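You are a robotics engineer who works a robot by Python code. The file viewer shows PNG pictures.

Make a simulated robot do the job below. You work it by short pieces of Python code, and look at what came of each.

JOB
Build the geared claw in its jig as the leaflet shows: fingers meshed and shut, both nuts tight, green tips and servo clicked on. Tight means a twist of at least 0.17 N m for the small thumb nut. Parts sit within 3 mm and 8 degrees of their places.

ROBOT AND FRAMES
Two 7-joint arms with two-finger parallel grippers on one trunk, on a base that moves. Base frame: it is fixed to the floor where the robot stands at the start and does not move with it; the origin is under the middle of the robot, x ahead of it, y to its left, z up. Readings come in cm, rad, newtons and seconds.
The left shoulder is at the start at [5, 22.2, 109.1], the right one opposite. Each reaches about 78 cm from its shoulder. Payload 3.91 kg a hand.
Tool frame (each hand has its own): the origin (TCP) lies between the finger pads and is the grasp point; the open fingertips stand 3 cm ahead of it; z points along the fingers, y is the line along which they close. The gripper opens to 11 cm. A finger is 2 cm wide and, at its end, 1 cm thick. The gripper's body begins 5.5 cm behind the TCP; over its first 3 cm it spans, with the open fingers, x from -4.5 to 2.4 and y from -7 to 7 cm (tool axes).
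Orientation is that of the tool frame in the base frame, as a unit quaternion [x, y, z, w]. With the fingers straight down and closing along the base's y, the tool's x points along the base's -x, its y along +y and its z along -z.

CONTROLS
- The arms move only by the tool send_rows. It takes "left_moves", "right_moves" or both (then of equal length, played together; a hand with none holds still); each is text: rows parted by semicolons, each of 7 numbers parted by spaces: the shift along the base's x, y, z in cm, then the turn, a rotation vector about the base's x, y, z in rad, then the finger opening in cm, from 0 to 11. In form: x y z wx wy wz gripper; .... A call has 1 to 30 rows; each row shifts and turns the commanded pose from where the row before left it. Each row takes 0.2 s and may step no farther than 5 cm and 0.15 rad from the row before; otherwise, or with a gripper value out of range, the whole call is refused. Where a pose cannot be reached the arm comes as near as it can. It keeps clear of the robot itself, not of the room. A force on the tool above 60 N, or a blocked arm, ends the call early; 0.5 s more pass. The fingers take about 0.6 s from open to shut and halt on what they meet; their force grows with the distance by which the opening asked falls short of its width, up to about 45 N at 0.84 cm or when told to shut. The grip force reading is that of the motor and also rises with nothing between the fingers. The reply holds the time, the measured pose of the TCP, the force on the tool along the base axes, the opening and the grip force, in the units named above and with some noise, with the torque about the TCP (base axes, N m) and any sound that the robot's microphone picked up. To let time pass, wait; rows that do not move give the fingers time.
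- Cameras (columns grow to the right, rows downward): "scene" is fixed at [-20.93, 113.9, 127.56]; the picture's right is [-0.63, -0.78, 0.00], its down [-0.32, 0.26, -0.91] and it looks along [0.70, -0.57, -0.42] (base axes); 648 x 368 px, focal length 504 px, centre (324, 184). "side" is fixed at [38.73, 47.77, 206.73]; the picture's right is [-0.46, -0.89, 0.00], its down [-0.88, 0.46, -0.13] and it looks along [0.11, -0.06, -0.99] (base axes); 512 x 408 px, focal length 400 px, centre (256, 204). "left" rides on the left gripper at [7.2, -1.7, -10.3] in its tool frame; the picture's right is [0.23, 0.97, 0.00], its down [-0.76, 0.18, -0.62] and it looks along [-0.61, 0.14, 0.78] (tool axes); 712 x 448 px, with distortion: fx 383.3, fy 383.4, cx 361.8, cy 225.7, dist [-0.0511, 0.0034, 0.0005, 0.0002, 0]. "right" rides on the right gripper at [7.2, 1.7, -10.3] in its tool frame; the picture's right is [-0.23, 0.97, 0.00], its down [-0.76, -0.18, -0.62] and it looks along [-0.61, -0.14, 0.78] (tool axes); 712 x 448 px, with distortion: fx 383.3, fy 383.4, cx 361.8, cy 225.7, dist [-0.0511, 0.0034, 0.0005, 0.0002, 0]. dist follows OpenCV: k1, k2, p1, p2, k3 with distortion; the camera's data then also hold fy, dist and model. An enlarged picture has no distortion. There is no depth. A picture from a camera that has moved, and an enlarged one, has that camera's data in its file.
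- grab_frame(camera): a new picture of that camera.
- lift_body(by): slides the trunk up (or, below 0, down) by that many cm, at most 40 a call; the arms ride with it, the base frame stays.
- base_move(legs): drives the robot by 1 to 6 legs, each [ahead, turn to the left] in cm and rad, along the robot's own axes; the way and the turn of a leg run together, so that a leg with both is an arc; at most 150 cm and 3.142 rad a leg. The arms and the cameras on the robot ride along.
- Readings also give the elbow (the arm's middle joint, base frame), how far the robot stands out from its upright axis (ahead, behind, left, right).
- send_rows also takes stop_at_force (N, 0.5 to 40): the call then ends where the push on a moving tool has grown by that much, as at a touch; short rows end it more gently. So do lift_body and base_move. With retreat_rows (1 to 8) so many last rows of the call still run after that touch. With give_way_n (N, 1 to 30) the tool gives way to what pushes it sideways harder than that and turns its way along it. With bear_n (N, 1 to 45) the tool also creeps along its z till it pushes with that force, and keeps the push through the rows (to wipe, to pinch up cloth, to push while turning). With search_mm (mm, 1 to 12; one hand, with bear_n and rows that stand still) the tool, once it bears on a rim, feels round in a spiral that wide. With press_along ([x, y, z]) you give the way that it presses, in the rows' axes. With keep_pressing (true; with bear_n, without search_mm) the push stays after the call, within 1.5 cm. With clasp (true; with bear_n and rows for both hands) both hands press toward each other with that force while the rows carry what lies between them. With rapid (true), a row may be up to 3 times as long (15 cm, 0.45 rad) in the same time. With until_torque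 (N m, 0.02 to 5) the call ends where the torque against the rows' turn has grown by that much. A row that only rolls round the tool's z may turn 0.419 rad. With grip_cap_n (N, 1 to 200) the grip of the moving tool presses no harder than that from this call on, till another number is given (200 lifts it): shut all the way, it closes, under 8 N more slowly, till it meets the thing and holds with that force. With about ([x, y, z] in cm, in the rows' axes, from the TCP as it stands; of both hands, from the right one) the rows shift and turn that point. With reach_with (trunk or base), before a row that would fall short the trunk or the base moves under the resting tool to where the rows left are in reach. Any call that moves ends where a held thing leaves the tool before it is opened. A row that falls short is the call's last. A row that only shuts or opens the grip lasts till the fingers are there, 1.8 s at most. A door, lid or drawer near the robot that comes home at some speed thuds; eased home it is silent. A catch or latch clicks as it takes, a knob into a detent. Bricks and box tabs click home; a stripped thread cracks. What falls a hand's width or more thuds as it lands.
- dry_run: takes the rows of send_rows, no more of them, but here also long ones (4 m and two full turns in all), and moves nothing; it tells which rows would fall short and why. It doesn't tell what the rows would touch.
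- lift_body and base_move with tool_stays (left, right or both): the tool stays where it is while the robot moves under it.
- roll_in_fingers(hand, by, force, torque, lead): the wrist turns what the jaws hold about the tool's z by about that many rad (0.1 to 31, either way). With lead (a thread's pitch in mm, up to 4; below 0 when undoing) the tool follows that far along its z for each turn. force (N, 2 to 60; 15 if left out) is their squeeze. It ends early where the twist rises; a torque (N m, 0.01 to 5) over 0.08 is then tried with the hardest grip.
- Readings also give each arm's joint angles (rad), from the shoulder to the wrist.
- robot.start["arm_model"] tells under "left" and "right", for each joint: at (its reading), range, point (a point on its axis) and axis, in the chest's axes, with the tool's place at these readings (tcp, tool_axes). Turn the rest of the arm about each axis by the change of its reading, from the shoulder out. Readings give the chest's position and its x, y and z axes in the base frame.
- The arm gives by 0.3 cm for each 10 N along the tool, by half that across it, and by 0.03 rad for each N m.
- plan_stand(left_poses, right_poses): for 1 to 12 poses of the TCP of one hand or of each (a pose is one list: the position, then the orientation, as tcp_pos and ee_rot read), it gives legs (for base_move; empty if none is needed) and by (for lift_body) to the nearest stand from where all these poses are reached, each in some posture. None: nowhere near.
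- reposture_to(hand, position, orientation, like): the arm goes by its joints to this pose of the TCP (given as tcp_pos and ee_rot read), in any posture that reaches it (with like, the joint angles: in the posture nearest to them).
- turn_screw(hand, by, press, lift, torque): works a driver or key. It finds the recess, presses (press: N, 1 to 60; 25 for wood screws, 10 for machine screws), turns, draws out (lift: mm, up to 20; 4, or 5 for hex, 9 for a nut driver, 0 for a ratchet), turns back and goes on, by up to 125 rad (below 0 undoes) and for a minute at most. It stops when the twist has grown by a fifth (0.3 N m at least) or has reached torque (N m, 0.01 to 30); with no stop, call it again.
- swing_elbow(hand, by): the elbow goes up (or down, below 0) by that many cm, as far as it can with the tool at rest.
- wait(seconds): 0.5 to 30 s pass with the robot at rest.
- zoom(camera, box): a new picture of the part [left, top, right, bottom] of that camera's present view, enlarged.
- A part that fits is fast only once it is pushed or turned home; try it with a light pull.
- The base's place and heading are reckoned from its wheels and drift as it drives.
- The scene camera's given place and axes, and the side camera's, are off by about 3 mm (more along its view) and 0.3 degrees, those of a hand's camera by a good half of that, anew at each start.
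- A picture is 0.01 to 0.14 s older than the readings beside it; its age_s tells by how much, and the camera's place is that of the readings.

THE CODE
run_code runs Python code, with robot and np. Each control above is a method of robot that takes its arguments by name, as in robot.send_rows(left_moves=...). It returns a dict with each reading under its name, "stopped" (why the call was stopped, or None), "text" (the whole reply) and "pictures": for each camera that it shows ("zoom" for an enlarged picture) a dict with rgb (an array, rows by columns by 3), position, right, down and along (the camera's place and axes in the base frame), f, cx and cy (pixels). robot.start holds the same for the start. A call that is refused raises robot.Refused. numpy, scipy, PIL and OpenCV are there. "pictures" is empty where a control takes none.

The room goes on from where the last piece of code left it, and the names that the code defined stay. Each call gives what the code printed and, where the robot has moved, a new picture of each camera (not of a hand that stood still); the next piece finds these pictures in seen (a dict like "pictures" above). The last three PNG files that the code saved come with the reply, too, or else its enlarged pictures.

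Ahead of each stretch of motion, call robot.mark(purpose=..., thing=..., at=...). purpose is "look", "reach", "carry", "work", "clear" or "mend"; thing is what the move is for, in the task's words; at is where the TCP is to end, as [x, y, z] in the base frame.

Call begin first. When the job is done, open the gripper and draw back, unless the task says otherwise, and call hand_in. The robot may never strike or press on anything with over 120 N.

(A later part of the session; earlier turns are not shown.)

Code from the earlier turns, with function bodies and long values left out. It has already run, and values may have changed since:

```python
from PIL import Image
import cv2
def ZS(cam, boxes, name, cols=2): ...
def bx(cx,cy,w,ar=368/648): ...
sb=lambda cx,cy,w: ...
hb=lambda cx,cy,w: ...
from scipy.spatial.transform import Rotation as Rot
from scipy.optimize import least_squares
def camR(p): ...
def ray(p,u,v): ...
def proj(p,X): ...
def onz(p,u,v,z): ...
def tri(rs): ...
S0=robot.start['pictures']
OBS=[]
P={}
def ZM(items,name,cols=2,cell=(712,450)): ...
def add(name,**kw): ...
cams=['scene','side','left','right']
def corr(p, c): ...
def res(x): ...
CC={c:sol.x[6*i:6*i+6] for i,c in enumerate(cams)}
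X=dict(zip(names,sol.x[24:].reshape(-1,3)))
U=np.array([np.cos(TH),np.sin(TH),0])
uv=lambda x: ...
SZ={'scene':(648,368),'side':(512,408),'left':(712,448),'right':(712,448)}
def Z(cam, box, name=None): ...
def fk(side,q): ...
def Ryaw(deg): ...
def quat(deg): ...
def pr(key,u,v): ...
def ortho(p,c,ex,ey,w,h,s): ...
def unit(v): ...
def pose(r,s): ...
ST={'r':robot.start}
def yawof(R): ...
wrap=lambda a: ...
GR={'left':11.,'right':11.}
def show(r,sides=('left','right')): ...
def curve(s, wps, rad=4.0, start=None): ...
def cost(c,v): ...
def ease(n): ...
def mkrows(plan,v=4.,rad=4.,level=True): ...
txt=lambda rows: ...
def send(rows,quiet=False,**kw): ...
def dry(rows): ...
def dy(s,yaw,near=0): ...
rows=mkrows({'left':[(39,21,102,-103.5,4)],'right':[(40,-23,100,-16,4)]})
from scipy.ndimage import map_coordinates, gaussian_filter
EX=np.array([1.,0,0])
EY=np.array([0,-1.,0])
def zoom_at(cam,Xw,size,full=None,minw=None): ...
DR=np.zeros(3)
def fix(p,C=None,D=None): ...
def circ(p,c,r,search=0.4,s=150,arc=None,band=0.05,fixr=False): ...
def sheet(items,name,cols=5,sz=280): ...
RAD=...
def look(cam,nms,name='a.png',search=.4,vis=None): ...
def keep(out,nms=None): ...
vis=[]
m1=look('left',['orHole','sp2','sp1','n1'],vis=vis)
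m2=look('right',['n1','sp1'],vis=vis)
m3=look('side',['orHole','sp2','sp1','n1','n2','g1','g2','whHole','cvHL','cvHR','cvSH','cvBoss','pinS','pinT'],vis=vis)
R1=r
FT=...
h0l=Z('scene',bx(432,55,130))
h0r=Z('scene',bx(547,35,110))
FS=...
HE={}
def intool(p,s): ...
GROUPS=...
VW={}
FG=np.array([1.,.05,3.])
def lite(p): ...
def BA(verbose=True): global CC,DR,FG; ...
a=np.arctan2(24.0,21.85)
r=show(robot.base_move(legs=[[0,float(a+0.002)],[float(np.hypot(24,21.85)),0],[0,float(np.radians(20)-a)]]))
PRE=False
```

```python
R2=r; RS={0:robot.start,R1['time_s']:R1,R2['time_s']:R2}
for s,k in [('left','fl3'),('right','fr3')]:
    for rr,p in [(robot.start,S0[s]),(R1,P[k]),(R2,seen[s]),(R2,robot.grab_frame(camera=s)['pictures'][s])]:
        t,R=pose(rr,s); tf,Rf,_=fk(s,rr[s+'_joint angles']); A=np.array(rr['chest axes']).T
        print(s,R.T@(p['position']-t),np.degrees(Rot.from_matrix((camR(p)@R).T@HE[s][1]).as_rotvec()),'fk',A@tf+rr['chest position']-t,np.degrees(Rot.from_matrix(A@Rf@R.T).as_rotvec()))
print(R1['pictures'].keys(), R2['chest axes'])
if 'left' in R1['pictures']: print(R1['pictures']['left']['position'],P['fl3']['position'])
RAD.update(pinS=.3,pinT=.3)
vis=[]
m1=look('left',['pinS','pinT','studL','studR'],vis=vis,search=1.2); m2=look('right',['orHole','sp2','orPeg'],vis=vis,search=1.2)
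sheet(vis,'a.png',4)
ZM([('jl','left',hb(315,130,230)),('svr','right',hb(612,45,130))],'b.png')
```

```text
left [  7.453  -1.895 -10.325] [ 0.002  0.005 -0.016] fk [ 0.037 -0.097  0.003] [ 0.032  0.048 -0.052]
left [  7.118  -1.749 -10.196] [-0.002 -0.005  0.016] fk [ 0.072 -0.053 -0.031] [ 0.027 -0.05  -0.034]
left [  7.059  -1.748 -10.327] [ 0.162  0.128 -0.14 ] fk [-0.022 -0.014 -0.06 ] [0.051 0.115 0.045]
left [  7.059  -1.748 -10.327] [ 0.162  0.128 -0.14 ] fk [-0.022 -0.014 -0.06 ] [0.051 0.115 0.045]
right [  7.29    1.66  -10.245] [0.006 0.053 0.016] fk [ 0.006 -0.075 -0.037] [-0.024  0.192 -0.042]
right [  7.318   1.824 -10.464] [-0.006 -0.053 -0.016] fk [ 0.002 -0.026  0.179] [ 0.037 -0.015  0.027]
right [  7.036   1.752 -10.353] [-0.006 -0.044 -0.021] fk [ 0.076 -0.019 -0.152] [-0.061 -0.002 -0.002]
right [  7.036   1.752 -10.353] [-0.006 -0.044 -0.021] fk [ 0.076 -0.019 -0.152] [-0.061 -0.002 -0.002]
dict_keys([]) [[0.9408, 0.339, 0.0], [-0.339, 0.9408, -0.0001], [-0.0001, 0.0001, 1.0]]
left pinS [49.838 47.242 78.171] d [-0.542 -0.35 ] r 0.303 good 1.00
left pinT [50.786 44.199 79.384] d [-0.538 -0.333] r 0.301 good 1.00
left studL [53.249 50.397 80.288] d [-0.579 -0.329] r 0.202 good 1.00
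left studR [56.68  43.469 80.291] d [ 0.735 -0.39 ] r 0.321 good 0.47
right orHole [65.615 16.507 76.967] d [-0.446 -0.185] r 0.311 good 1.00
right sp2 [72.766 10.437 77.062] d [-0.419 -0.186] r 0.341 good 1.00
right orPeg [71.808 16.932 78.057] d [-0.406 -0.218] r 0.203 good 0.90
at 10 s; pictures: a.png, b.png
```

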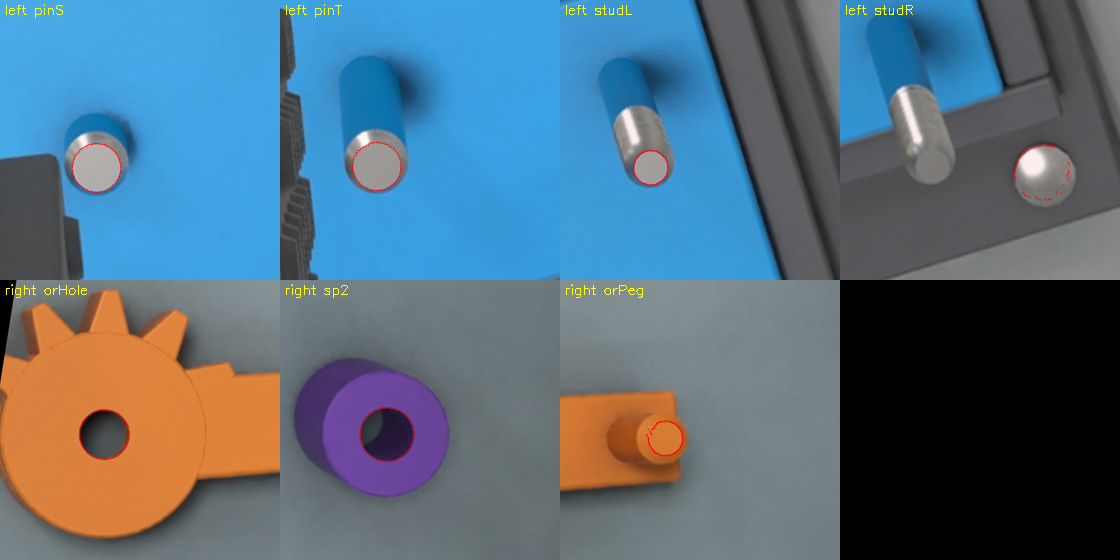

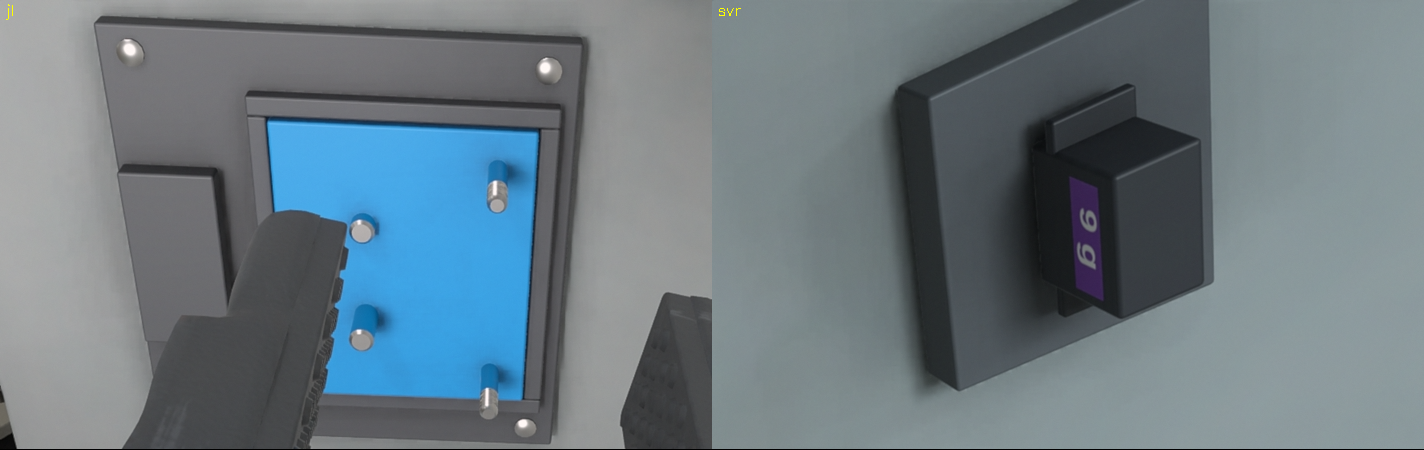

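```python
HE['left']=(np.array([7.2,-1.75,-10.3]),HE['left'][1]); HE['right']=(np.array([7.2,1.75,-10.3]),HE['right'][1])
def est(rr,s,p=None):
    t,R=pose(rr,s); tf,Rf,_=fk(s,rr[s+'_joint angles']); A=np.array(rr['chest axes']).T
    ts=[t,A@tf+rr['chest position']]; Rs=[R,A@Rf]; w=[1,1]; wr=[1,.7]
    if p is not None:
        Rs.append(camR(p).T@HE[s][1]); ts.append(p['position']-R@HE[s][0]); w.append(.5); wr.append(1)
    return np.average(ts,0,w),Rot.from_matrix(np.array(Rs)).mean(wr).as_matrix()
def setcam(p,rr):
    s=p['cam']
    if s not in GR or 'tool' in p: return p
    t,R=est(rr,s,p); p['tool']=(t,R); p['position']=t+R@HE[s][0]; p['right'],p['down'],p['along']=HE[s][1]@R.T; return p
def tag(p,cam):
    p['cam']=cam; p['pre']=PRE; p['view']=(cam,ST['r']['time_s'] if cam in GR else 0); return setcam(p,ST['r'])
def fix(p):
    q=corr(p,CC[p['cam']]+VW.get(p.get('view'),0))
    if p['cam'] in('scene','side') or p.get('pre',True):
        R=Rot.from_euler('z',DR[2]).as_matrix(); c0=np.array([22.,24,0])
        q['position']=R@(q['position']-c0)+c0+[DR[0],DR[1],0]
        for k in('right','down','along'): q[k]=R@q[k]
    return q
def grab(cam): return tag(robot.grab_frame(camera=cam)['pictures'][cam],cam)
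def zoom_at(cam,Xw,size,full=None,minw=None):
    p0=full or grab(cam); q=fix(p0); c=proj(q,Xw); W,H=SZ[cam]
    dep=(np.asarray(Xw)-q['position'])@q['along']
    if dep<1 or not(0<c[0]<W and 0<c[1]<H): return None
    w=min(max(size*p0['f']/dep*W/H,minw or W/6),W)
    return tag(Z(cam,bx(c[0],c[1],w,H/W)),cam)
def look(cam,nms,name='a.png',search=.4,vis=None,at=None):
    full=grab(cam); out={}
    for n in nms:
        x=(at or {}).get(n,X.get(n))
        p=zoom_at(cam,x,2*(RAD[n]+search+.4),full)
        if p is None: print(n,'not in view'); continue
        try: out[n]=m=circ(p,x,RAD[n],search)
        except Exception as e: print(n,'failed',e); continue
        print(cam,n,m['c'],'d',(m['c']-x)[:2],'r %.3f good %.2f'%(m['r'],m['good']))
    it=[(cam+' '+n,m['vis']) for n,m in out.items()]
    if vis is not None: vis+=it
    elif it: sheet(it,name)
    return out
keep(m1,['pinS','pinT','studL']);keep(m2)
for k in('jl','svr'): tag(P[k],P[k]['cam'])
add('studR',jl=(489,411)); add('pFL',jl=(267.5,120)); add('pBL',jl=(538,131.5)); add('pBR',jl=(523.5,401)); add('jFL',jl=(96,24)); add('jBL',jl=(583,44)); add('jBR',jl=(550,444))
add('sv3',svr=(1115,175)); add('sv4',svr=(1200,138)); add('sv2',svr=(1122,319))
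OBS=[o for o in OBS if not(o[0]=='cvBL' and o[1]=='left')]
for o in OBS:
    if o[1] in GR: setcam(o[2],RS[o[2]['view'][1]])
import inspect
src=None
VW.clear()
def BA(verbose=True):
    global CC,DR,FG
    names=sorted({o[0] for o in OBS}); views=sorted({o[2]['view'] for o in OBS if o[1] in GR})
    ni={n:i for i,n in enumerate(names)}; vi={v:i for i,v in enumerate(views)}
    I=np.array([ni[o[0]] for o in OBS]); Ci=np.array([cams.index(o[1]) for o in OBS]); Vi=np.array([vi.get(o[2]['view'],len(views)) for o in OBS])
    R0=np.array([camR(o[2]) for o in OBS]); P0=np.array([o[2]['position'] for o in OBS])
    nrm=np.array([[(o[3]-o[2]['cx'])/o[2]['f'],(o[4]-o[2]['cy'])/o[2]['f']] for o in OBS]); pre=np.array([o[1] not in GR or o[2]['pre'] for o in OBS])
    sig=np.array([.012 if o[1] in GR else .022 for o in OBS])
    def un(x): return x[:24].reshape(4,6),x[24:27],x[27:30],x[30:30+6*len(views)].reshape(-1,6),x[30+6*len(views):].reshape(-1,3)
    def res(x):
        C,D,G,W,Y=un(x); Yo=Y[I]; c0=np.array([22.,24,0])
        Yp=(Yo-c0-[D[0],D[1],0])@Rot.from_euler('z',D[2]).as_matrix()+c0; Yo=np.where(pre[:,None],Yp,Yo)
        c=C[Ci]+np.vstack([W,np.zeros(6)])[Vi]
        a=Rot.from_rotvec(c[:,3:]).inv().apply(np.einsum('nij,nj->ni',R0,Yo-P0)-c[:,:3])
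        r=list(((a[:,:2]-nrm*a[:,2:])/sig[:,None]).ravel())
        for i,cn in enumerate(cams):
            s=1 if cn in('scene','side') else .6
            r+=list(C[i,:3]/(np.array([.3,.3,.5])*s))+list(C[i,3:]/(0.0052*s))
        r+=list((W/[.05,.05,.05,.001,.001,.001]).ravel())+list(D/[5,5,.2])+list((G-[1,.05,3])/[.05,.05,.04])
        for g in GROUPS:
            z=np.array([Y[ni[n],2] for n in g]); r+=list((z-z.mean())/0.01)
        for s,p,px,sx,sy,w in FT:
            r+=list((proj(corr(intool(p,s),C[cams.index(s)]),[sx*G[0],sy*(w/2+G[1]),G[2]])-px)*14/p['f']/.02)
        for (t,R),p,px,sx,sy,w in FS:
            r+=list((proj(corr(p,C[0]),t+R@[sx*G[0],sy*(w/2+G[1]),G[2]])-px)*110/p['f']/.09)
        return np.array(r)
    x0=np.r_[np.concatenate([CC[c] for c in cams]),DR,FG,np.concatenate([VW.get(v,np.zeros(6)) for v in views]),np.concatenate([X[n] for n in names])]
    so=least_squares(res,x0,loss='soft_l1',f_scale=2.,x_scale='jac',max_nfev=15); C,DR,FG,W,Y=un(so.x)
    CC=dict(zip(cams,C)); X.update(zip(names,Y)); VW.update(zip(views,W))
    e=np.abs(so.fun[:2*len(OBS)]).reshape(-1,2).max(1)
    print('rms %.2f'%np.sqrt(np.mean(so.fun**2)),'worst',[(OBS[i][0],OBS[i][2]['view'],round(float(e[i]),1)) for i in np.argsort(-e)[:4]],'DR',DR[:2],round(np.degrees(DR[2]),2),'FG',FG)
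    if verbose:
        for c in cams: print(c,CC[c][:3],np.degrees(CC[c][3:]))
        for v in views: print(v,VW[v][:3],np.degrees(VW[v][3:]))
BA()
for n in ['orHole','orPeg','whHole','whPeg','pinS','pinT','studL','studR','jFLb','jFL','pFL','rest1','sp1','n1','g1','cvHL','cvBoss']: print(n,X[n])
```

```text
rms 1.46 worst [('sp2', ('right', 9.6), 10.5), ('orPeg', ('right', 9.6), 9.9), ('orHole', ('right', 9.6), 7.8), ('studR', ('left', 9.6), 7.2)] DR [-0.003 -0.003] 0.0 FG [0.964 0.053 2.917]
scene [ 0.27   0.092 -0.485] [-0.22  -0.268 -0.223]
side [ 0.388  0.031 -0.209] [ 0.219 -0.058 -0.025]
left [ 0.209  0.104 -0.008] [ 0.01  -0.045 -0.101]
right [ 0.131  0.107 -0.044] [-0.012  0.138 -0.177]
('left', 0) [-0.04  -0.042 -0.002] [ 0.045 -0.051 -0.014]
('left', 3.8) [-0.012 -0.02   0.019] [ 0.022 -0.014 -0.012]
('left', 9.6) [ 0.387 -0.002 -0.048] [0.004 0.316 0.183]
('right', 0) [-0.003 -0.033 -0.018] [ 0.027 -0.    -0.031]
('right', 3.8) [ 0.029 -0.001 -0.024] [0.003 0.034 0.005]
('right', 9.6) [0.104 0.492 0.053] [-0.156  0.071  0.197]
orHole [66.061 16.683 76.963]
orPeg [72.235 17.127 78.045]
whHole [56.347 69.576 76.966]
whPeg [57.08  63.382 78.049]
pinS [50.374 47.583 78.195]
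pinT [51.318 44.528 79.395]
studL [53.808 50.717 80.293]
studR [55.93  43.867 80.287]
jFLb [41.319 50.624 76.067]
jFL [41.373 50.618 76.751]
pFL [46.795 49.805 77.533]
rest1 [45.532 47.552 77.506]
sp1 [57.528 -1.851 77.066]
n1 [59.127 -9.408 77.363]
g1 [63.846 45.11  77.489]
cvHL [50.944 27.905 76.436]
cvBoss [56.666 24.444 77.877]
at 10 s; pictures: none, as the robot has not moved
```

```python
_ls=least_squares
class O: pass
def least_squares(f,x0,**kw):
    if 'max_nfev' not in kw: return _ls(f,x0,**kw)
    x=x0.copy()
    for it in range(3):
        r=f(x); Jm=np.stack([(f(x+1e-6*e)-r)/1e-6 for e in np.eye(len(x))],1); w=np.ones(len(r))
        for k in range(6):
            d=np.linalg.lstsq(Jm*w[:,None],-r*w,rcond=None)[0]; w=(1+((r+Jm@d)/2)**2)**-.25
        x=x+d
    o=O(); o.x=x; o.fun=f(x); return o
BA()
for n in ['orHole','orPeg','whHole','whPeg','pinS','pinT','studL','studR','jFLb','jFL','pFL','rest1','sp1','n1','g1','cvHL','cvBoss']: print(n,X[n])
```

```text
rms 0.77 worst [('studR', ('left', 9.6), 5.7), ('ttS2', ('side', 0), 4.3), ('rest1', ('side', 0), 3.4), ('pBL', ('left', 0), 3.1)] DR [-0.694 -0.343] 0.19 FG [0.978 0.079 3.005]
scene [ 0.054  0.112 -0.423] [-0.205 -0.173 -0.189]
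side [ 0.249  0.093 -0.206] [ 0.269 -0.003  0.069]
left [ 0.221  0.013 -0.046] [-0.058 -0.193 -0.05 ]
right [ 0.115  0.073 -0.121] [-0.024  0.078 -0.127]
('left', 0) [-0.008 -0.024  0.062] [-0.017 -0.012  0.011]
('left', 3.8) [0.033 0.001 0.004] [0.01  0.026 0.014]
('left', 9.6) [-0.014  0.039 -0.045] [-0.007 -0.034 -0.023]
('right', 0) [ 0.006 -0.024 -0.003] [ 0.012 -0.008 -0.029]
('right', 3.8) [ 0.017  0.007 -0.002] [-0.009  0.014  0.002]
('right', 9.6) [ 0.01   0.024 -0.012] [-0.007  0.003  0.019]
orHole [65.413 16.467 76.953]
orPeg [71.597 16.895 78.023]
whHole [55.621 69.325 76.952]
whPeg [56.366 63.138 78.026]
pinS [49.676 47.329 78.173]
pinT [50.62  44.273 79.382]
studL [53.116 50.472 80.266]
studR [55.238 43.625 80.262]
jFLb [40.62  50.352 76.044]
jFL [40.664 50.362 76.73 ]
pFL [46.093 49.55  77.512]
rest1 [44.832 47.289 77.487]
sp1 [56.912 -2.12  77.051]
n1 [58.52  -9.68  77.362]
g1 [63.159 44.875 77.469]
cvHL [50.267 27.651 76.423]
cvBoss [55.997 24.197 77.863]
at 10 s; pictures: none, as the robot has not moved
```

```python
ZT=76.03
ang=lambda d: float(np.degrees(np.arctan2(d[1],d[0])))
dirv=lambda a: np.array([np.cos(np.radians(a)),np.sin(np.radians(a)),0])
ao=ang(X['orPeg']-X['orHole']); g=X['orHole']+3.0*dirv(ao)
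aw=ang(X['whPeg']-X['whHole']); gw=X['whHole']+2.8*dirv(aw)
d=dy('right',ao)
rows=mkrows({'right':[(g[0],g[1],86,d,3),(g[0],g[1],ZT+3.25,d,3)],'left':[(gw[0],gw[1],93,dy('left',aw),3)]},v=3)
dry(rows)
robot.mark(purpose='reach',thing='orange finger',at=[float(g[0]),float(g[1]),ZT+3.25])
r=send(rows)
vis=[]
m1=look('left',['whHole','whPeg','pinS','pinT','studL','studR'],vis=vis); m2=look('right',['orHole','orPeg'],vis=vis)
sheet(vis,'a.png',4)
p=zoom_at('scene',g,8); Image.fromarray(p['rgb']).save('b.png')
```

```text
9 rows: every row is in reach
t 11.9 stopped: None base [21.3, 23.96, 0.35] chest [21.48, 23.58, 108.81]
  right [68.38 16.81 79.31] yaw 3.90 tilt [-0.11 -0.23] F [0.3, 0.1, 0.1] T [-0.01, 0.02, -0.01] w 3.18 gf 0.0 
     q [1.426, 0.897, -1.745, 1.85, -1.74, 1.326, -1.881] el [59.91, -9.58, 105.64]
  left [55.87 66.51 93.1 ] yaw -83.19 tilt [-0.01  0.16] F [-0.4, 0.5, -0.6] T [-0.01, -0.01, 0.03] w 2.99 gf 0.1 
     q [-0.993, 2.295, 0.859, 1.656, 1.929, -1.3, -1.173] el [28.38, 72.5, 118.94]
  >> left joints allow a turn about the tool's z of: [1.745, -4.363]
  >> right joints allow a turn about the tool's z of: [4.887, -1.047]
left whHole [55.67  69.3   76.952] d [ 0.049 -0.025] r 0.433 good 1.00
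left whPeg [56.411 63.134 78.026] d [ 0.044 -0.004] r 0.203 good 1.00
left pinS [49.701 47.331 78.173] d [0.025 0.002] r 0.302 good 0.73
left pinT [50.971 44.111 79.382] d [ 0.351 -0.162] r 0.296 good 0.39
left studL [53.182 50.457 80.266] d [ 0.066 -0.015] r 0.195 good 0.38
left studR [54.977 43.588 80.262] d [-0.261 -0.037] r 0.202 good 0.30
right orHole [65.417 16.48  76.953] d [0.004 0.013] r 0.315 good 1.00
right orPeg [71.655 16.894 78.023] d [ 0.059 -0.   ] r 0.201 good 0.86
at 12 s; pictures: scene, right, left, side, a.png, b.png
```

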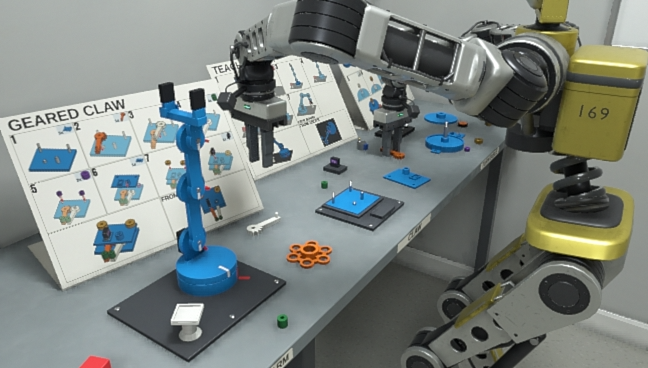

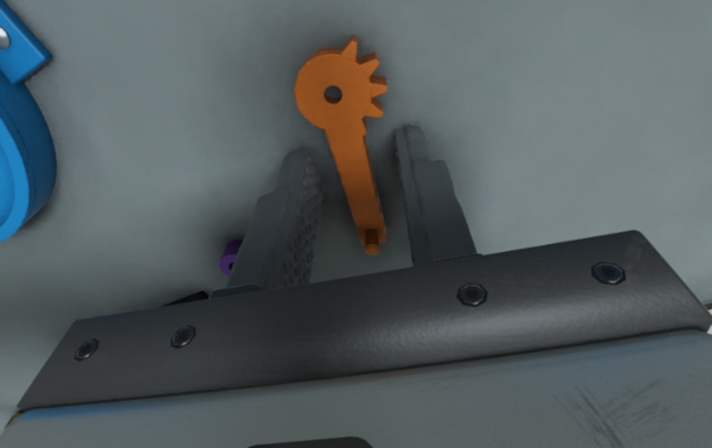

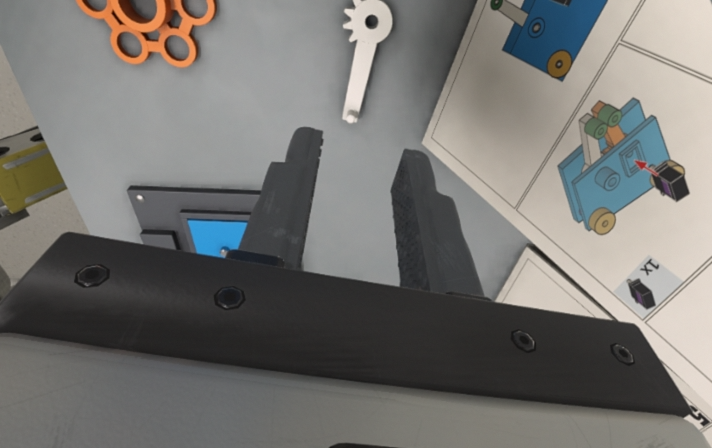

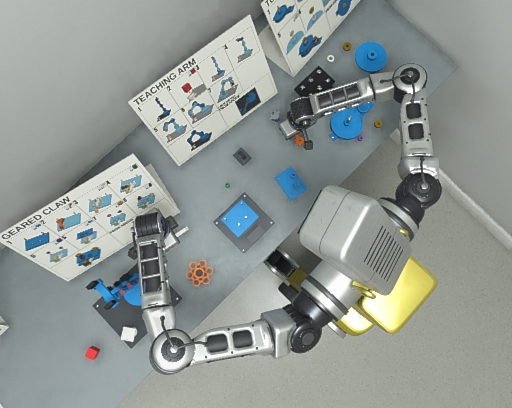

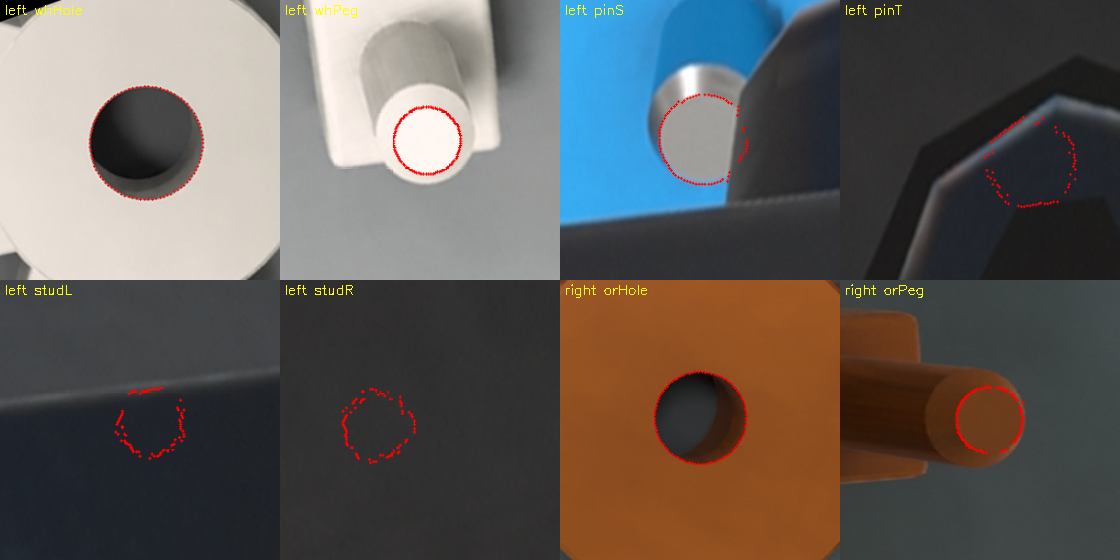

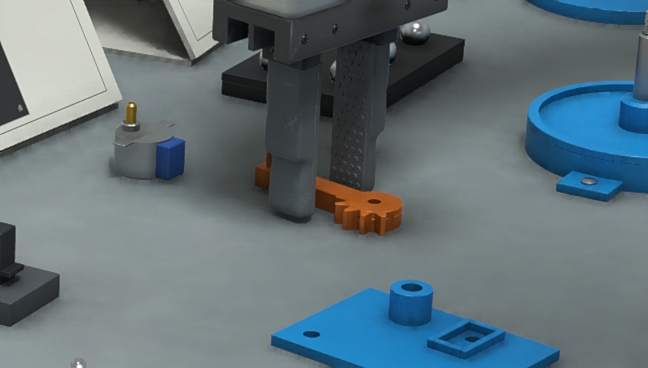

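```python
keep(m1,['whHole','whPeg','pinS']);keep(m2)
OBS=[o for o in OBS if not(o[0]=='studR' and o[2]['view']==('left',9.6))]
BA(False)
def grip(s,w,n=1,**kw): return send({s:[[0,0,0,0,0,0,w]]*n},**kw)
def toolpose(p):
    # tool pose that goes with this view's corrected camera
    s=p['cam']; q=fix(p); h=corr(intool(p,s),CC[s]); R=camR(q).T@camR(h); return q['position']-R@h['position'],R
def inhand(m): t,R=toolpose(m['p']); return R.T@(m['c']-t)
r=grip('right',0)
m=look('right',['orHole'])
HOR=inhand(m['orHole']); print(HOR,X['orHole'],X['pinS'])
```

```text
rms 0.70 worst [('ttS2', ('side', 0), 4.3), ('pBL', ('left', 0), 3.5), ('rest1', ('side', 0), 3.4), ('pFL', ('left', 9.6), 3.1)] DR [-0.684 -0.307] 0.16 FG [0.978 0.078 3.005]
t 12.5 stopped: None base [21.3, 23.96, 0.35] chest [21.47, 23.59, 108.81]
  right [68.38 16.81 79.33] yaw 3.78 tilt [-0.11 -0.23] F [0.3, 0.2, 0.7] T [0.0, -0.01, 0.01] w 1.09 gf 45.3 
     q [1.426, 0.897, -1.745, 1.85, -1.74, 1.326, -1.881] el [59.91, -9.58, 105.64]
  >> right joints allow a turn about the tool's z of: [4.887, -1.047]
right orHole [65.398 16.58  76.979] d [-0.006  0.099] r 0.315 good 1.00
[ 3.007 -0.004  2.294] [65.404 16.481 76.979] [49.695 47.338 78.192]
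at 13 s; pictures: scene, right, side, a.png
```

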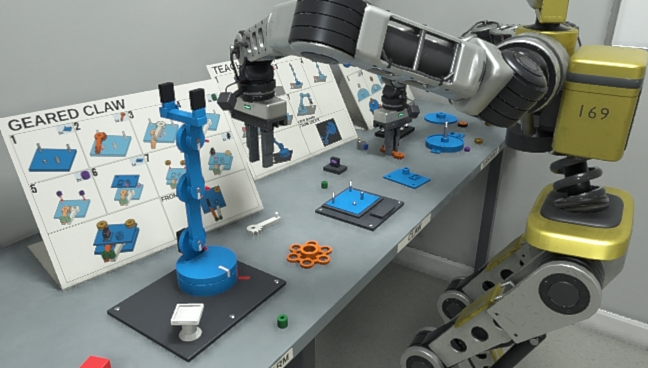

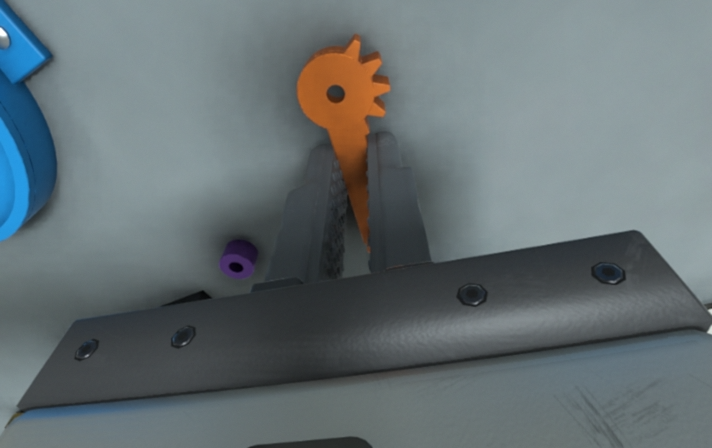

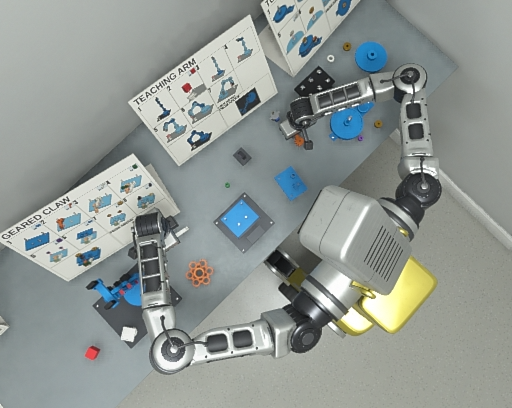

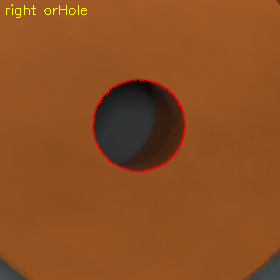

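```python
AJ=(ang(X['studL']-X['studR'])+ang(X['pFL']-X['pFR'])+ang(X['pBL']-X['pBR']))/3-90; print(AJ,ang(X['pinS']-X['pinT'])-90)
ZP=X['pFL'][2]; yo=AJ+180+3.5
tgt=np.r_[X['pinS'][:2],ZP+0.92]-Ryaw(yo)@HOR; print(ZP,tgt)
t0=pose(r,'right')[0]; d=dy('right',yo,-160)
rows=mkrows({'right':[(t0[0],t0[1],88,d*.08,0),(tgt[0],tgt[1],89,d*.93,0),(tgt[0],tgt[1],tgt[2]+1.5,d,0)]})
dry(rows)
robot.mark(purpose='carry',thing='orange finger',at=[float(x) for x in tgt])
r=send(rows)
def held(s,H):
    t,R=toolpose(grab(s)); return t+R@H
m=look('right',['orHole','pinT'],at={'orHole':held('right',HOR)})
print(inhand(m['orHole']))
p=zoom_at('scene',X['pinS']+[0,0,1],5); Image.fromarray(cv2.resize(p['rgb'],None,fx=2,fy=2,interpolation=cv2.INTER_CUBIC)).save('b.png')
```

```text
17.236581474112924 17.162126483022632
77.53288171431794 [46.885 46.27  80.747]
23 rows: every row is in reach
t 17.5 stopped: None base [21.3, 23.96, 0.35] chest [21.47, 23.6, 108.86]
  right [47.1  46.06 82.15] yaw -159.38 tilt [0. 0.] F [-1.2, 0.5, 0.3] T [-0.01, 0.0, -0.03] w 1.09 gf 44.9 
     q [1.449, -0.143, -1.716, 1.557, -1.691, 1.442, 1.702] el [58.81, 20.11, 105.21]
  >> right joints allow a turn about the tool's z of: [1.571, -4.712]
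right orHole [49.933 47.176 79.864] d [0.004 0.002] r 0.315 good 1.00
right pinT [50.667 44.319 79.4  ] d [0.028 0.036] r 0.300 good 1.00
[ 3.011 -0.004  2.294]
at 18 s; pictures: scene, right, side, a.png, b.png
```

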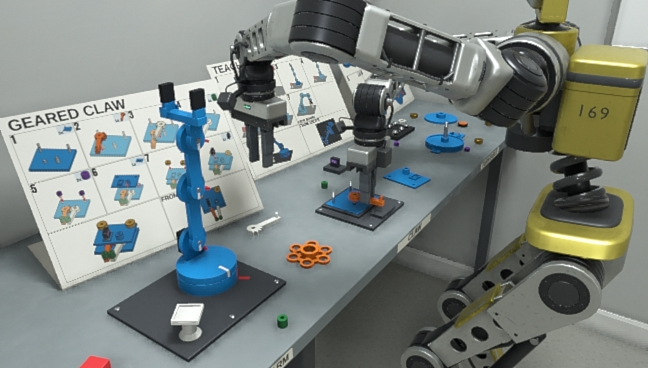

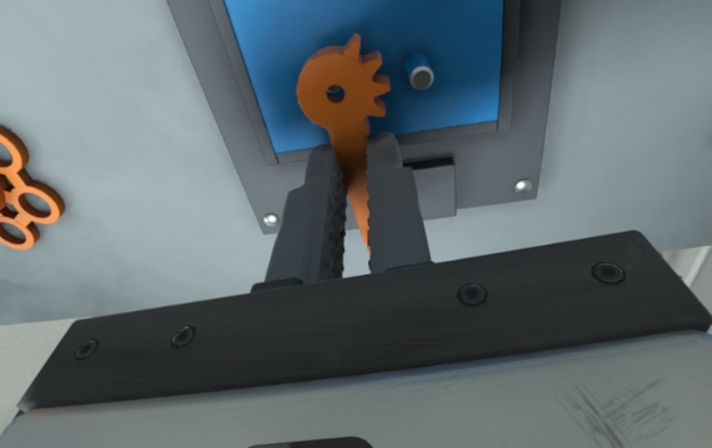

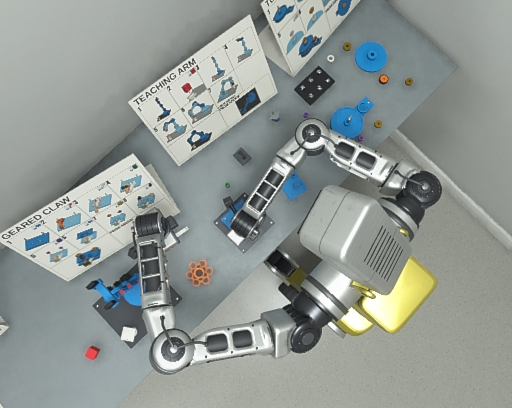

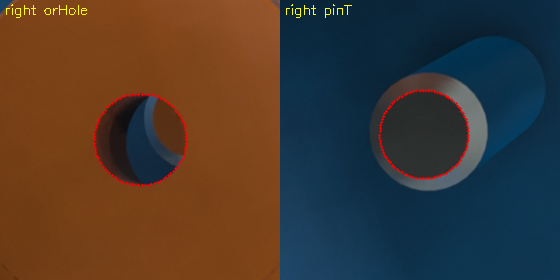

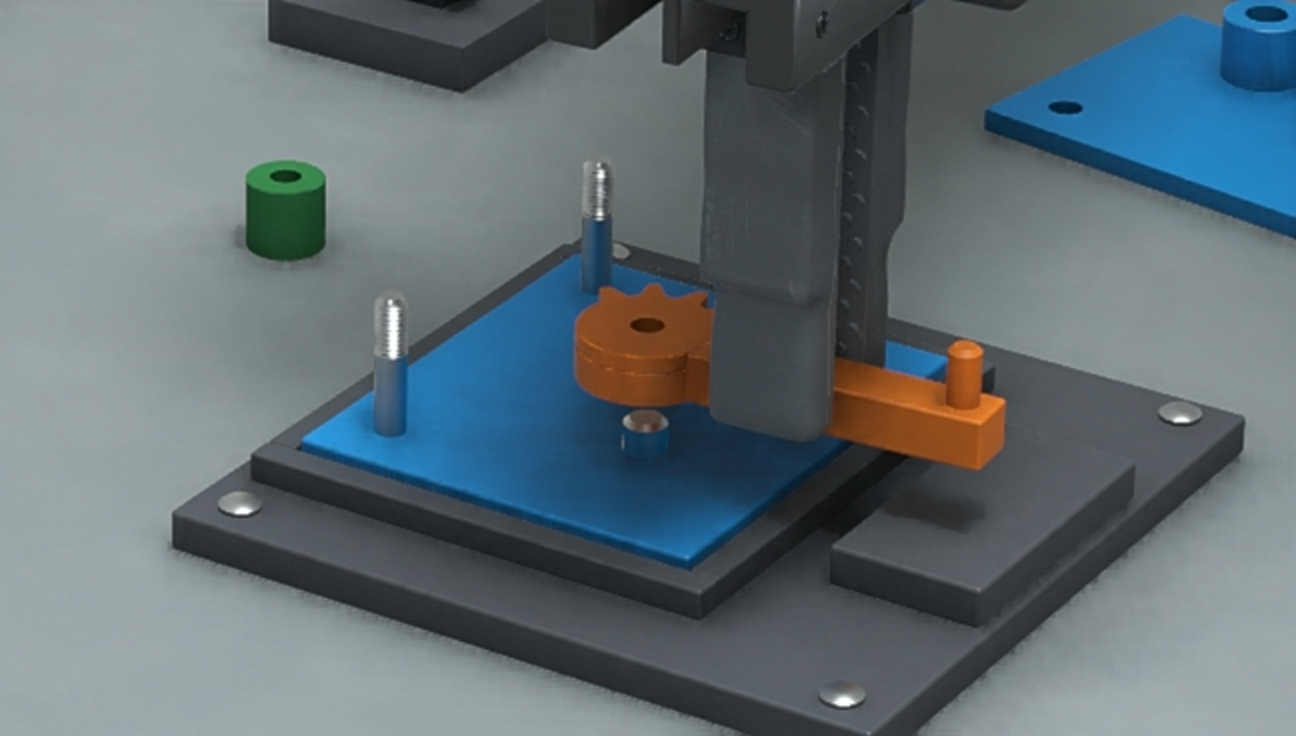

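```python
keep(m,['pinT'])
def nudge(s,d,dyaw=0,n=2,g=None,**kw):
    g=GR[s] if g is None else g
    return send({s:[[*(np.array(d,float)/n),0,0,np.radians(dyaw)/n,g]]*n},**kw)
e=X['pinS']+(m['pinT']['c']-X['pinT'])-m['orHole']['c']
r=nudge('right',[e[0],e[1],-0.5])
m=look('right',['orHole','pinT','pinS'],at={'orHole':held('right',HOR)},search=.2)
e=X['pinS']+(m['pinT']['c']-X['pinT'])-m['orHole']['c']; print(e)
```

```text
t 18.2 stopped: None base [21.3, 23.96, 0.35] chest [21.48, 23.59, 108.85]
  right [47.01 46.3  81.83] yaw -159.27 tilt [0. 0.] F [-0.1, -0.5, -0.5] T [0.03, 0.0, 0.03] w 1.09 gf 45.6 
     q [1.438, -0.152, -1.724, 1.546, -1.698, 1.435, 1.702] el [58.26, 19.94, 104.76]
  >> right joints allow a turn about the tool's z of: [1.571, -4.712]
right orHole [49.772 47.37  79.428] d [0.003 0.002] r 0.314 good 1.00
right pinT [50.685 44.353 79.4  ] d [0.046 0.07 ] r 0.299 good 1.00
right pinS [49.742 47.412 78.192] d [0.046 0.074] r 0.300 good 0.54
[-0.03   0.037 -1.236]
at 18 s; pictures: scene, right, side, a.png
```

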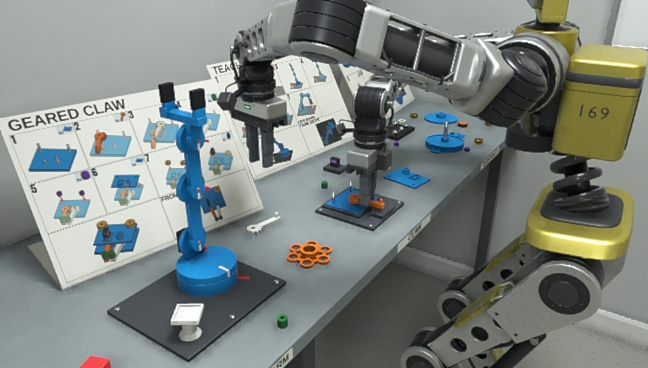

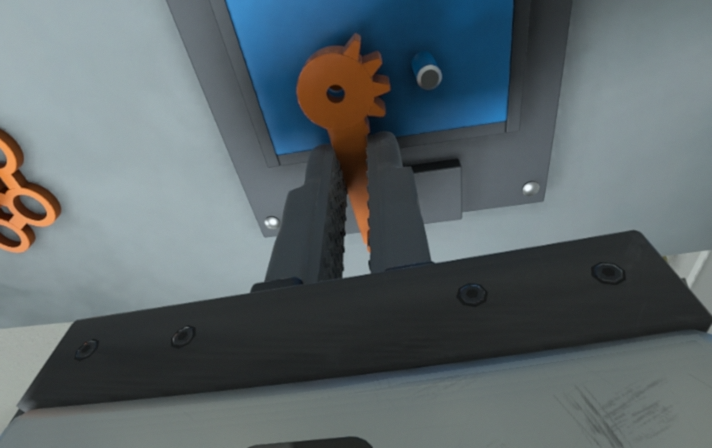

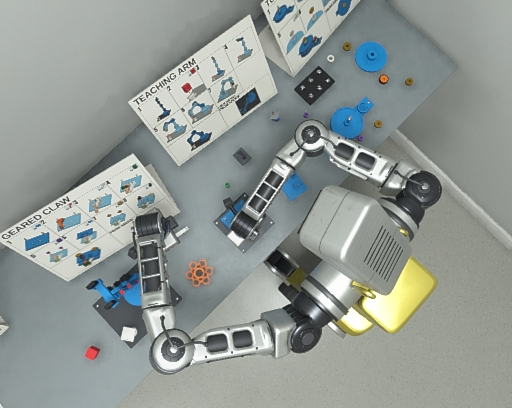

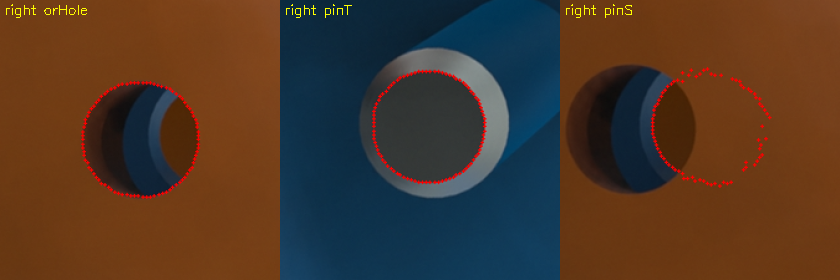

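```python
keep(m,['pinT'])
r=send({'right':[[e[0],e[1],-0.2,0,0,0,0]]+[[0,0,-0.15,0,0,0,0]]*6},stop_at_force=5)
print(held('right',HOR))
m=look('right',['orHole','pinT'],at={'orHole':held('right',HOR)},search=.2)
def sv(Xw,size=5,name='b.png',cam='scene'):
    p=zoom_at(cam,Xw,size); Image.fromarray(cv2.resize(p['rgb'],None,fx=2,fy=2,interpolation=cv2.INTER_CUBIC)).save(name); return p
p=sv(X['pinS'])
```

```text
t 20.4 stopped: stopped in row 7 (right hand): the force on the tool changed by as much as was asked; the commanded pose now lies on the row's line, as far along as the tool got base [21.3, 23.96, 0.35] chest [21.47, 23.58, 108.85]
  right [46.84 46.34 80.93] yaw -159.02 tilt [0. 0.] F [0.6, 0.3, 0.1] T [0.0, -0.04, -0.02] w 1.09 gf 45.0 
     q [1.424, -0.159, -1.738, 1.536, -1.712, 1.422, 1.7] el [58.59, 20.7, 104.32]
  >> right joints allow a turn about the tool's z of: [1.571, -4.712]
  >> stopped in row 7 (right hand): the force on the tool changed by as much as was asked; the commanded pose now lies on the row's line, as far along as the tool got
[49.615 47.443 78.576]
right orHole [49.618 47.444 78.576] d [0.003 0.001] r 0.314 good 0.92
right pinT [50.603 44.366 79.4  ] d [-0.036  0.083] r 0.300 good 0.99
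at 20 s; pictures: scene, right, side, a.png, b.png
```

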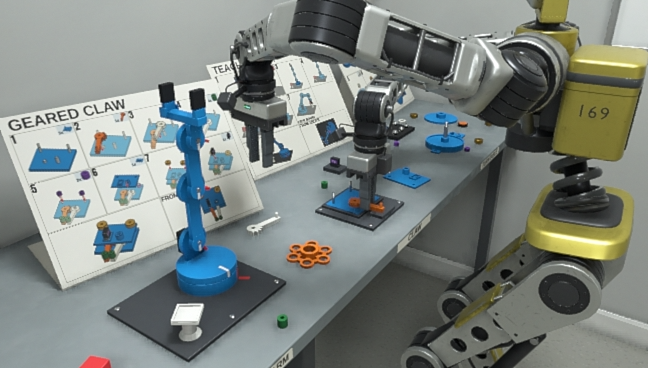

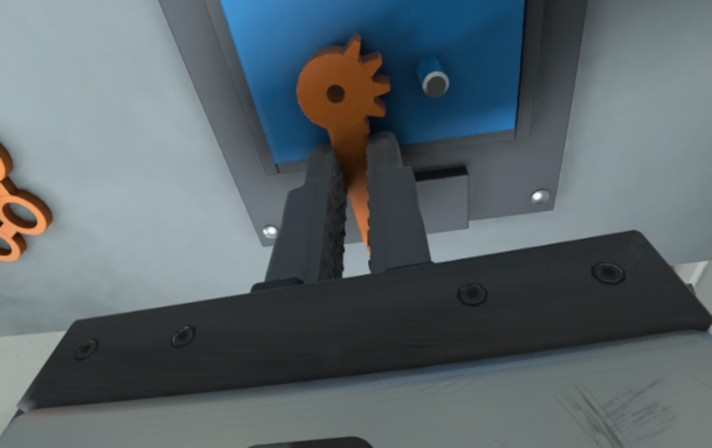

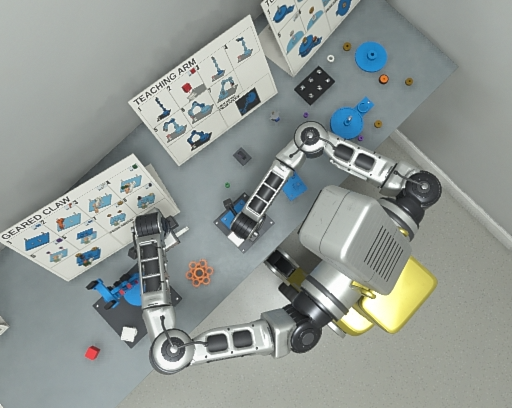

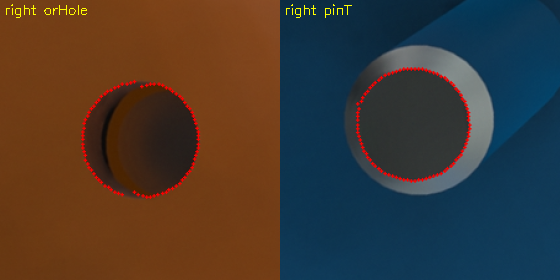

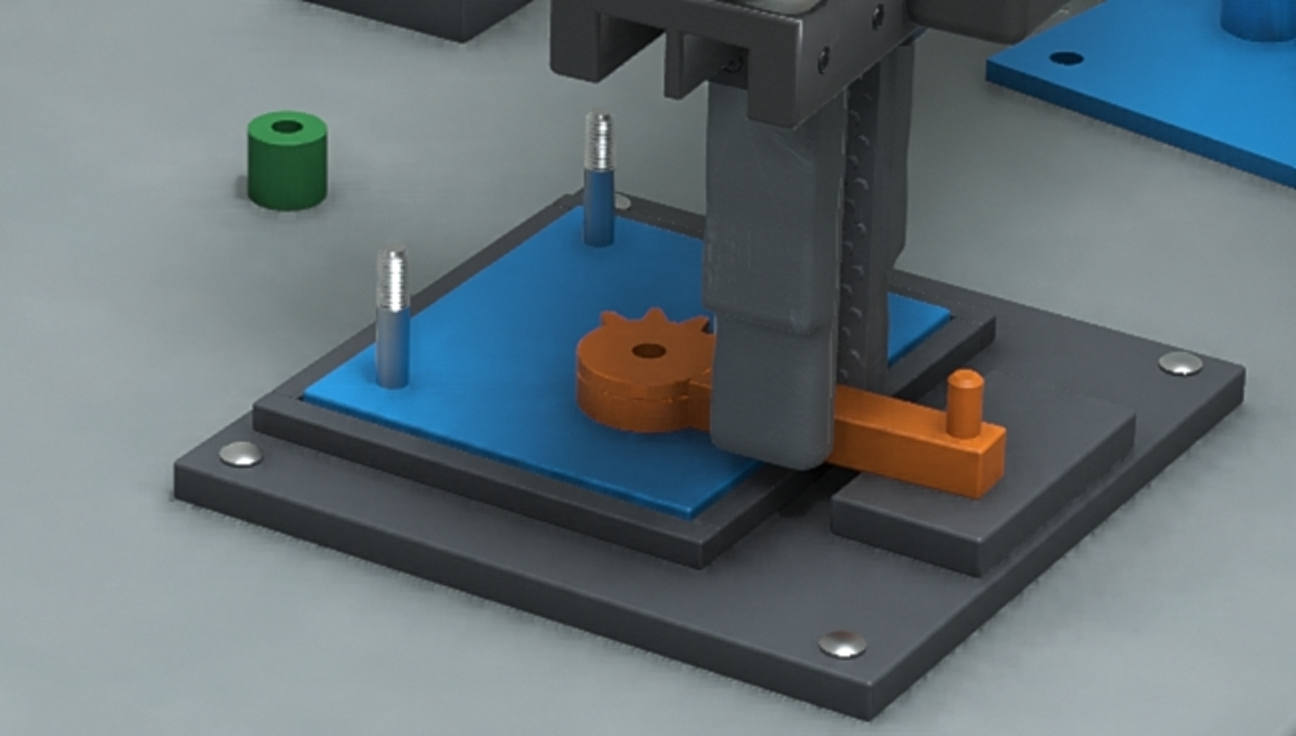

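```python
keep(m,['pinT']); BA(False)
aw=ang(X['whPeg']-X['whHole']); gw=X['whHole']+2.75*dirv(aw); ZT=X['whHole'][2]-0.91; print(aw,gw,ZT)
robot.mark(purpose='clear',thing='orange finger',at=[72,10.4,90])
r=grip('right',2.4,quiet=True)
t0=pose(r,'right')[0]; d=dy('right',-174)
rows=mkrows({'right':[(t0[0],t0[1],90,0,2.4),(X['sp2'][0],X['sp2'][1],90,d,3.2)],'left':[(gw[0],gw[1],ZT+3.25,dy('left',aw),3)]})
dry(rows)
robot.mark(purpose='reach',thing='white finger',at=[float(gw[0]),float(gw[1]),float(ZT+3.25)])
r=send(rows)
vis=[]
m1=look('left',['whHole','whPeg'],vis=vis); m2=look('right',['sp2','sp1','cvBoss','cvHR','n1'],vis=vis)
sheet(vis,'a.png',4)
p=sv(X['pinS']-2*U,9,cam='side')
```

```text
rms 0.69 worst [('ttS2', ('side', 0), 4.3), ('pBL', ('left', 0), 3.5), ('rest1', ('side', 0), 3.4), ('pFL', ('left', 9.6), 3.1)] DR [-0.688 -0.276] 0.15 FG [0.978 0.079 3.005]
-83.14622287358058 [55.992 66.611 76.978] 76.06753684380827
15 rows: every row is in reach
t 24.4 stopped: None base [21.3, 23.96, 0.35] chest [21.47, 23.59, 108.79]
  right [72.53 10.27 89.88] yaw -174.16 tilt [-0.11 -0.01] F [-0.3, 0.0, 0.3] T [0.01, 0.0, 0.02] w 2.99 gf 0.1 
     q [1.564, 1.08, -1.564, 1.812, -1.571, 1.574, 0.974] el [57.08, -13.96, 108.91]
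  left [56.02 66.74 79.39] yaw -83.19 tilt [-0.01  0.16] F [-0.3, -0.5, 1.0] T [0.0, 0.0, 0.01] w 2.99 gf 0.0 
     q [-1.157, 2.485, 0.536, 1.59, 1.99, -0.841, -1.201] el [34.2, 70.36, 116.89]
  >> left joints allow a turn about the tool's z of: [1.745, -4.189]
  >> right joints allow a turn about the tool's z of: [1.92, -3.84]
left whHole [55.626 69.378 76.978] d [-0.038  0.036] r 0.432 good 1.00
left whPeg [56.373 63.224 78.044] d [-0.033  0.057] r 0.204 good 0.72
right sp2 [72.64  10.443 77.059] d [0.1   0.023] r 0.340 good 1.00
right sp1 [57.263 -2.172 77.067] d [ 0.371 -0.098] r 0.325 good 0.44
right cvBoss [56.306 24.4   77.882] d [0.306 0.164] r 0.429 good 0.42
right cvHR [57.547 28.692 76.438] d [0.135 0.02 ] r 0.356 good 1.00
right n1 [58.638 -9.527 77.377] d [0.145 0.106] r 0.321 good 0.63
at 24 s; pictures: scene, right, left, side, a.png, b.png
```

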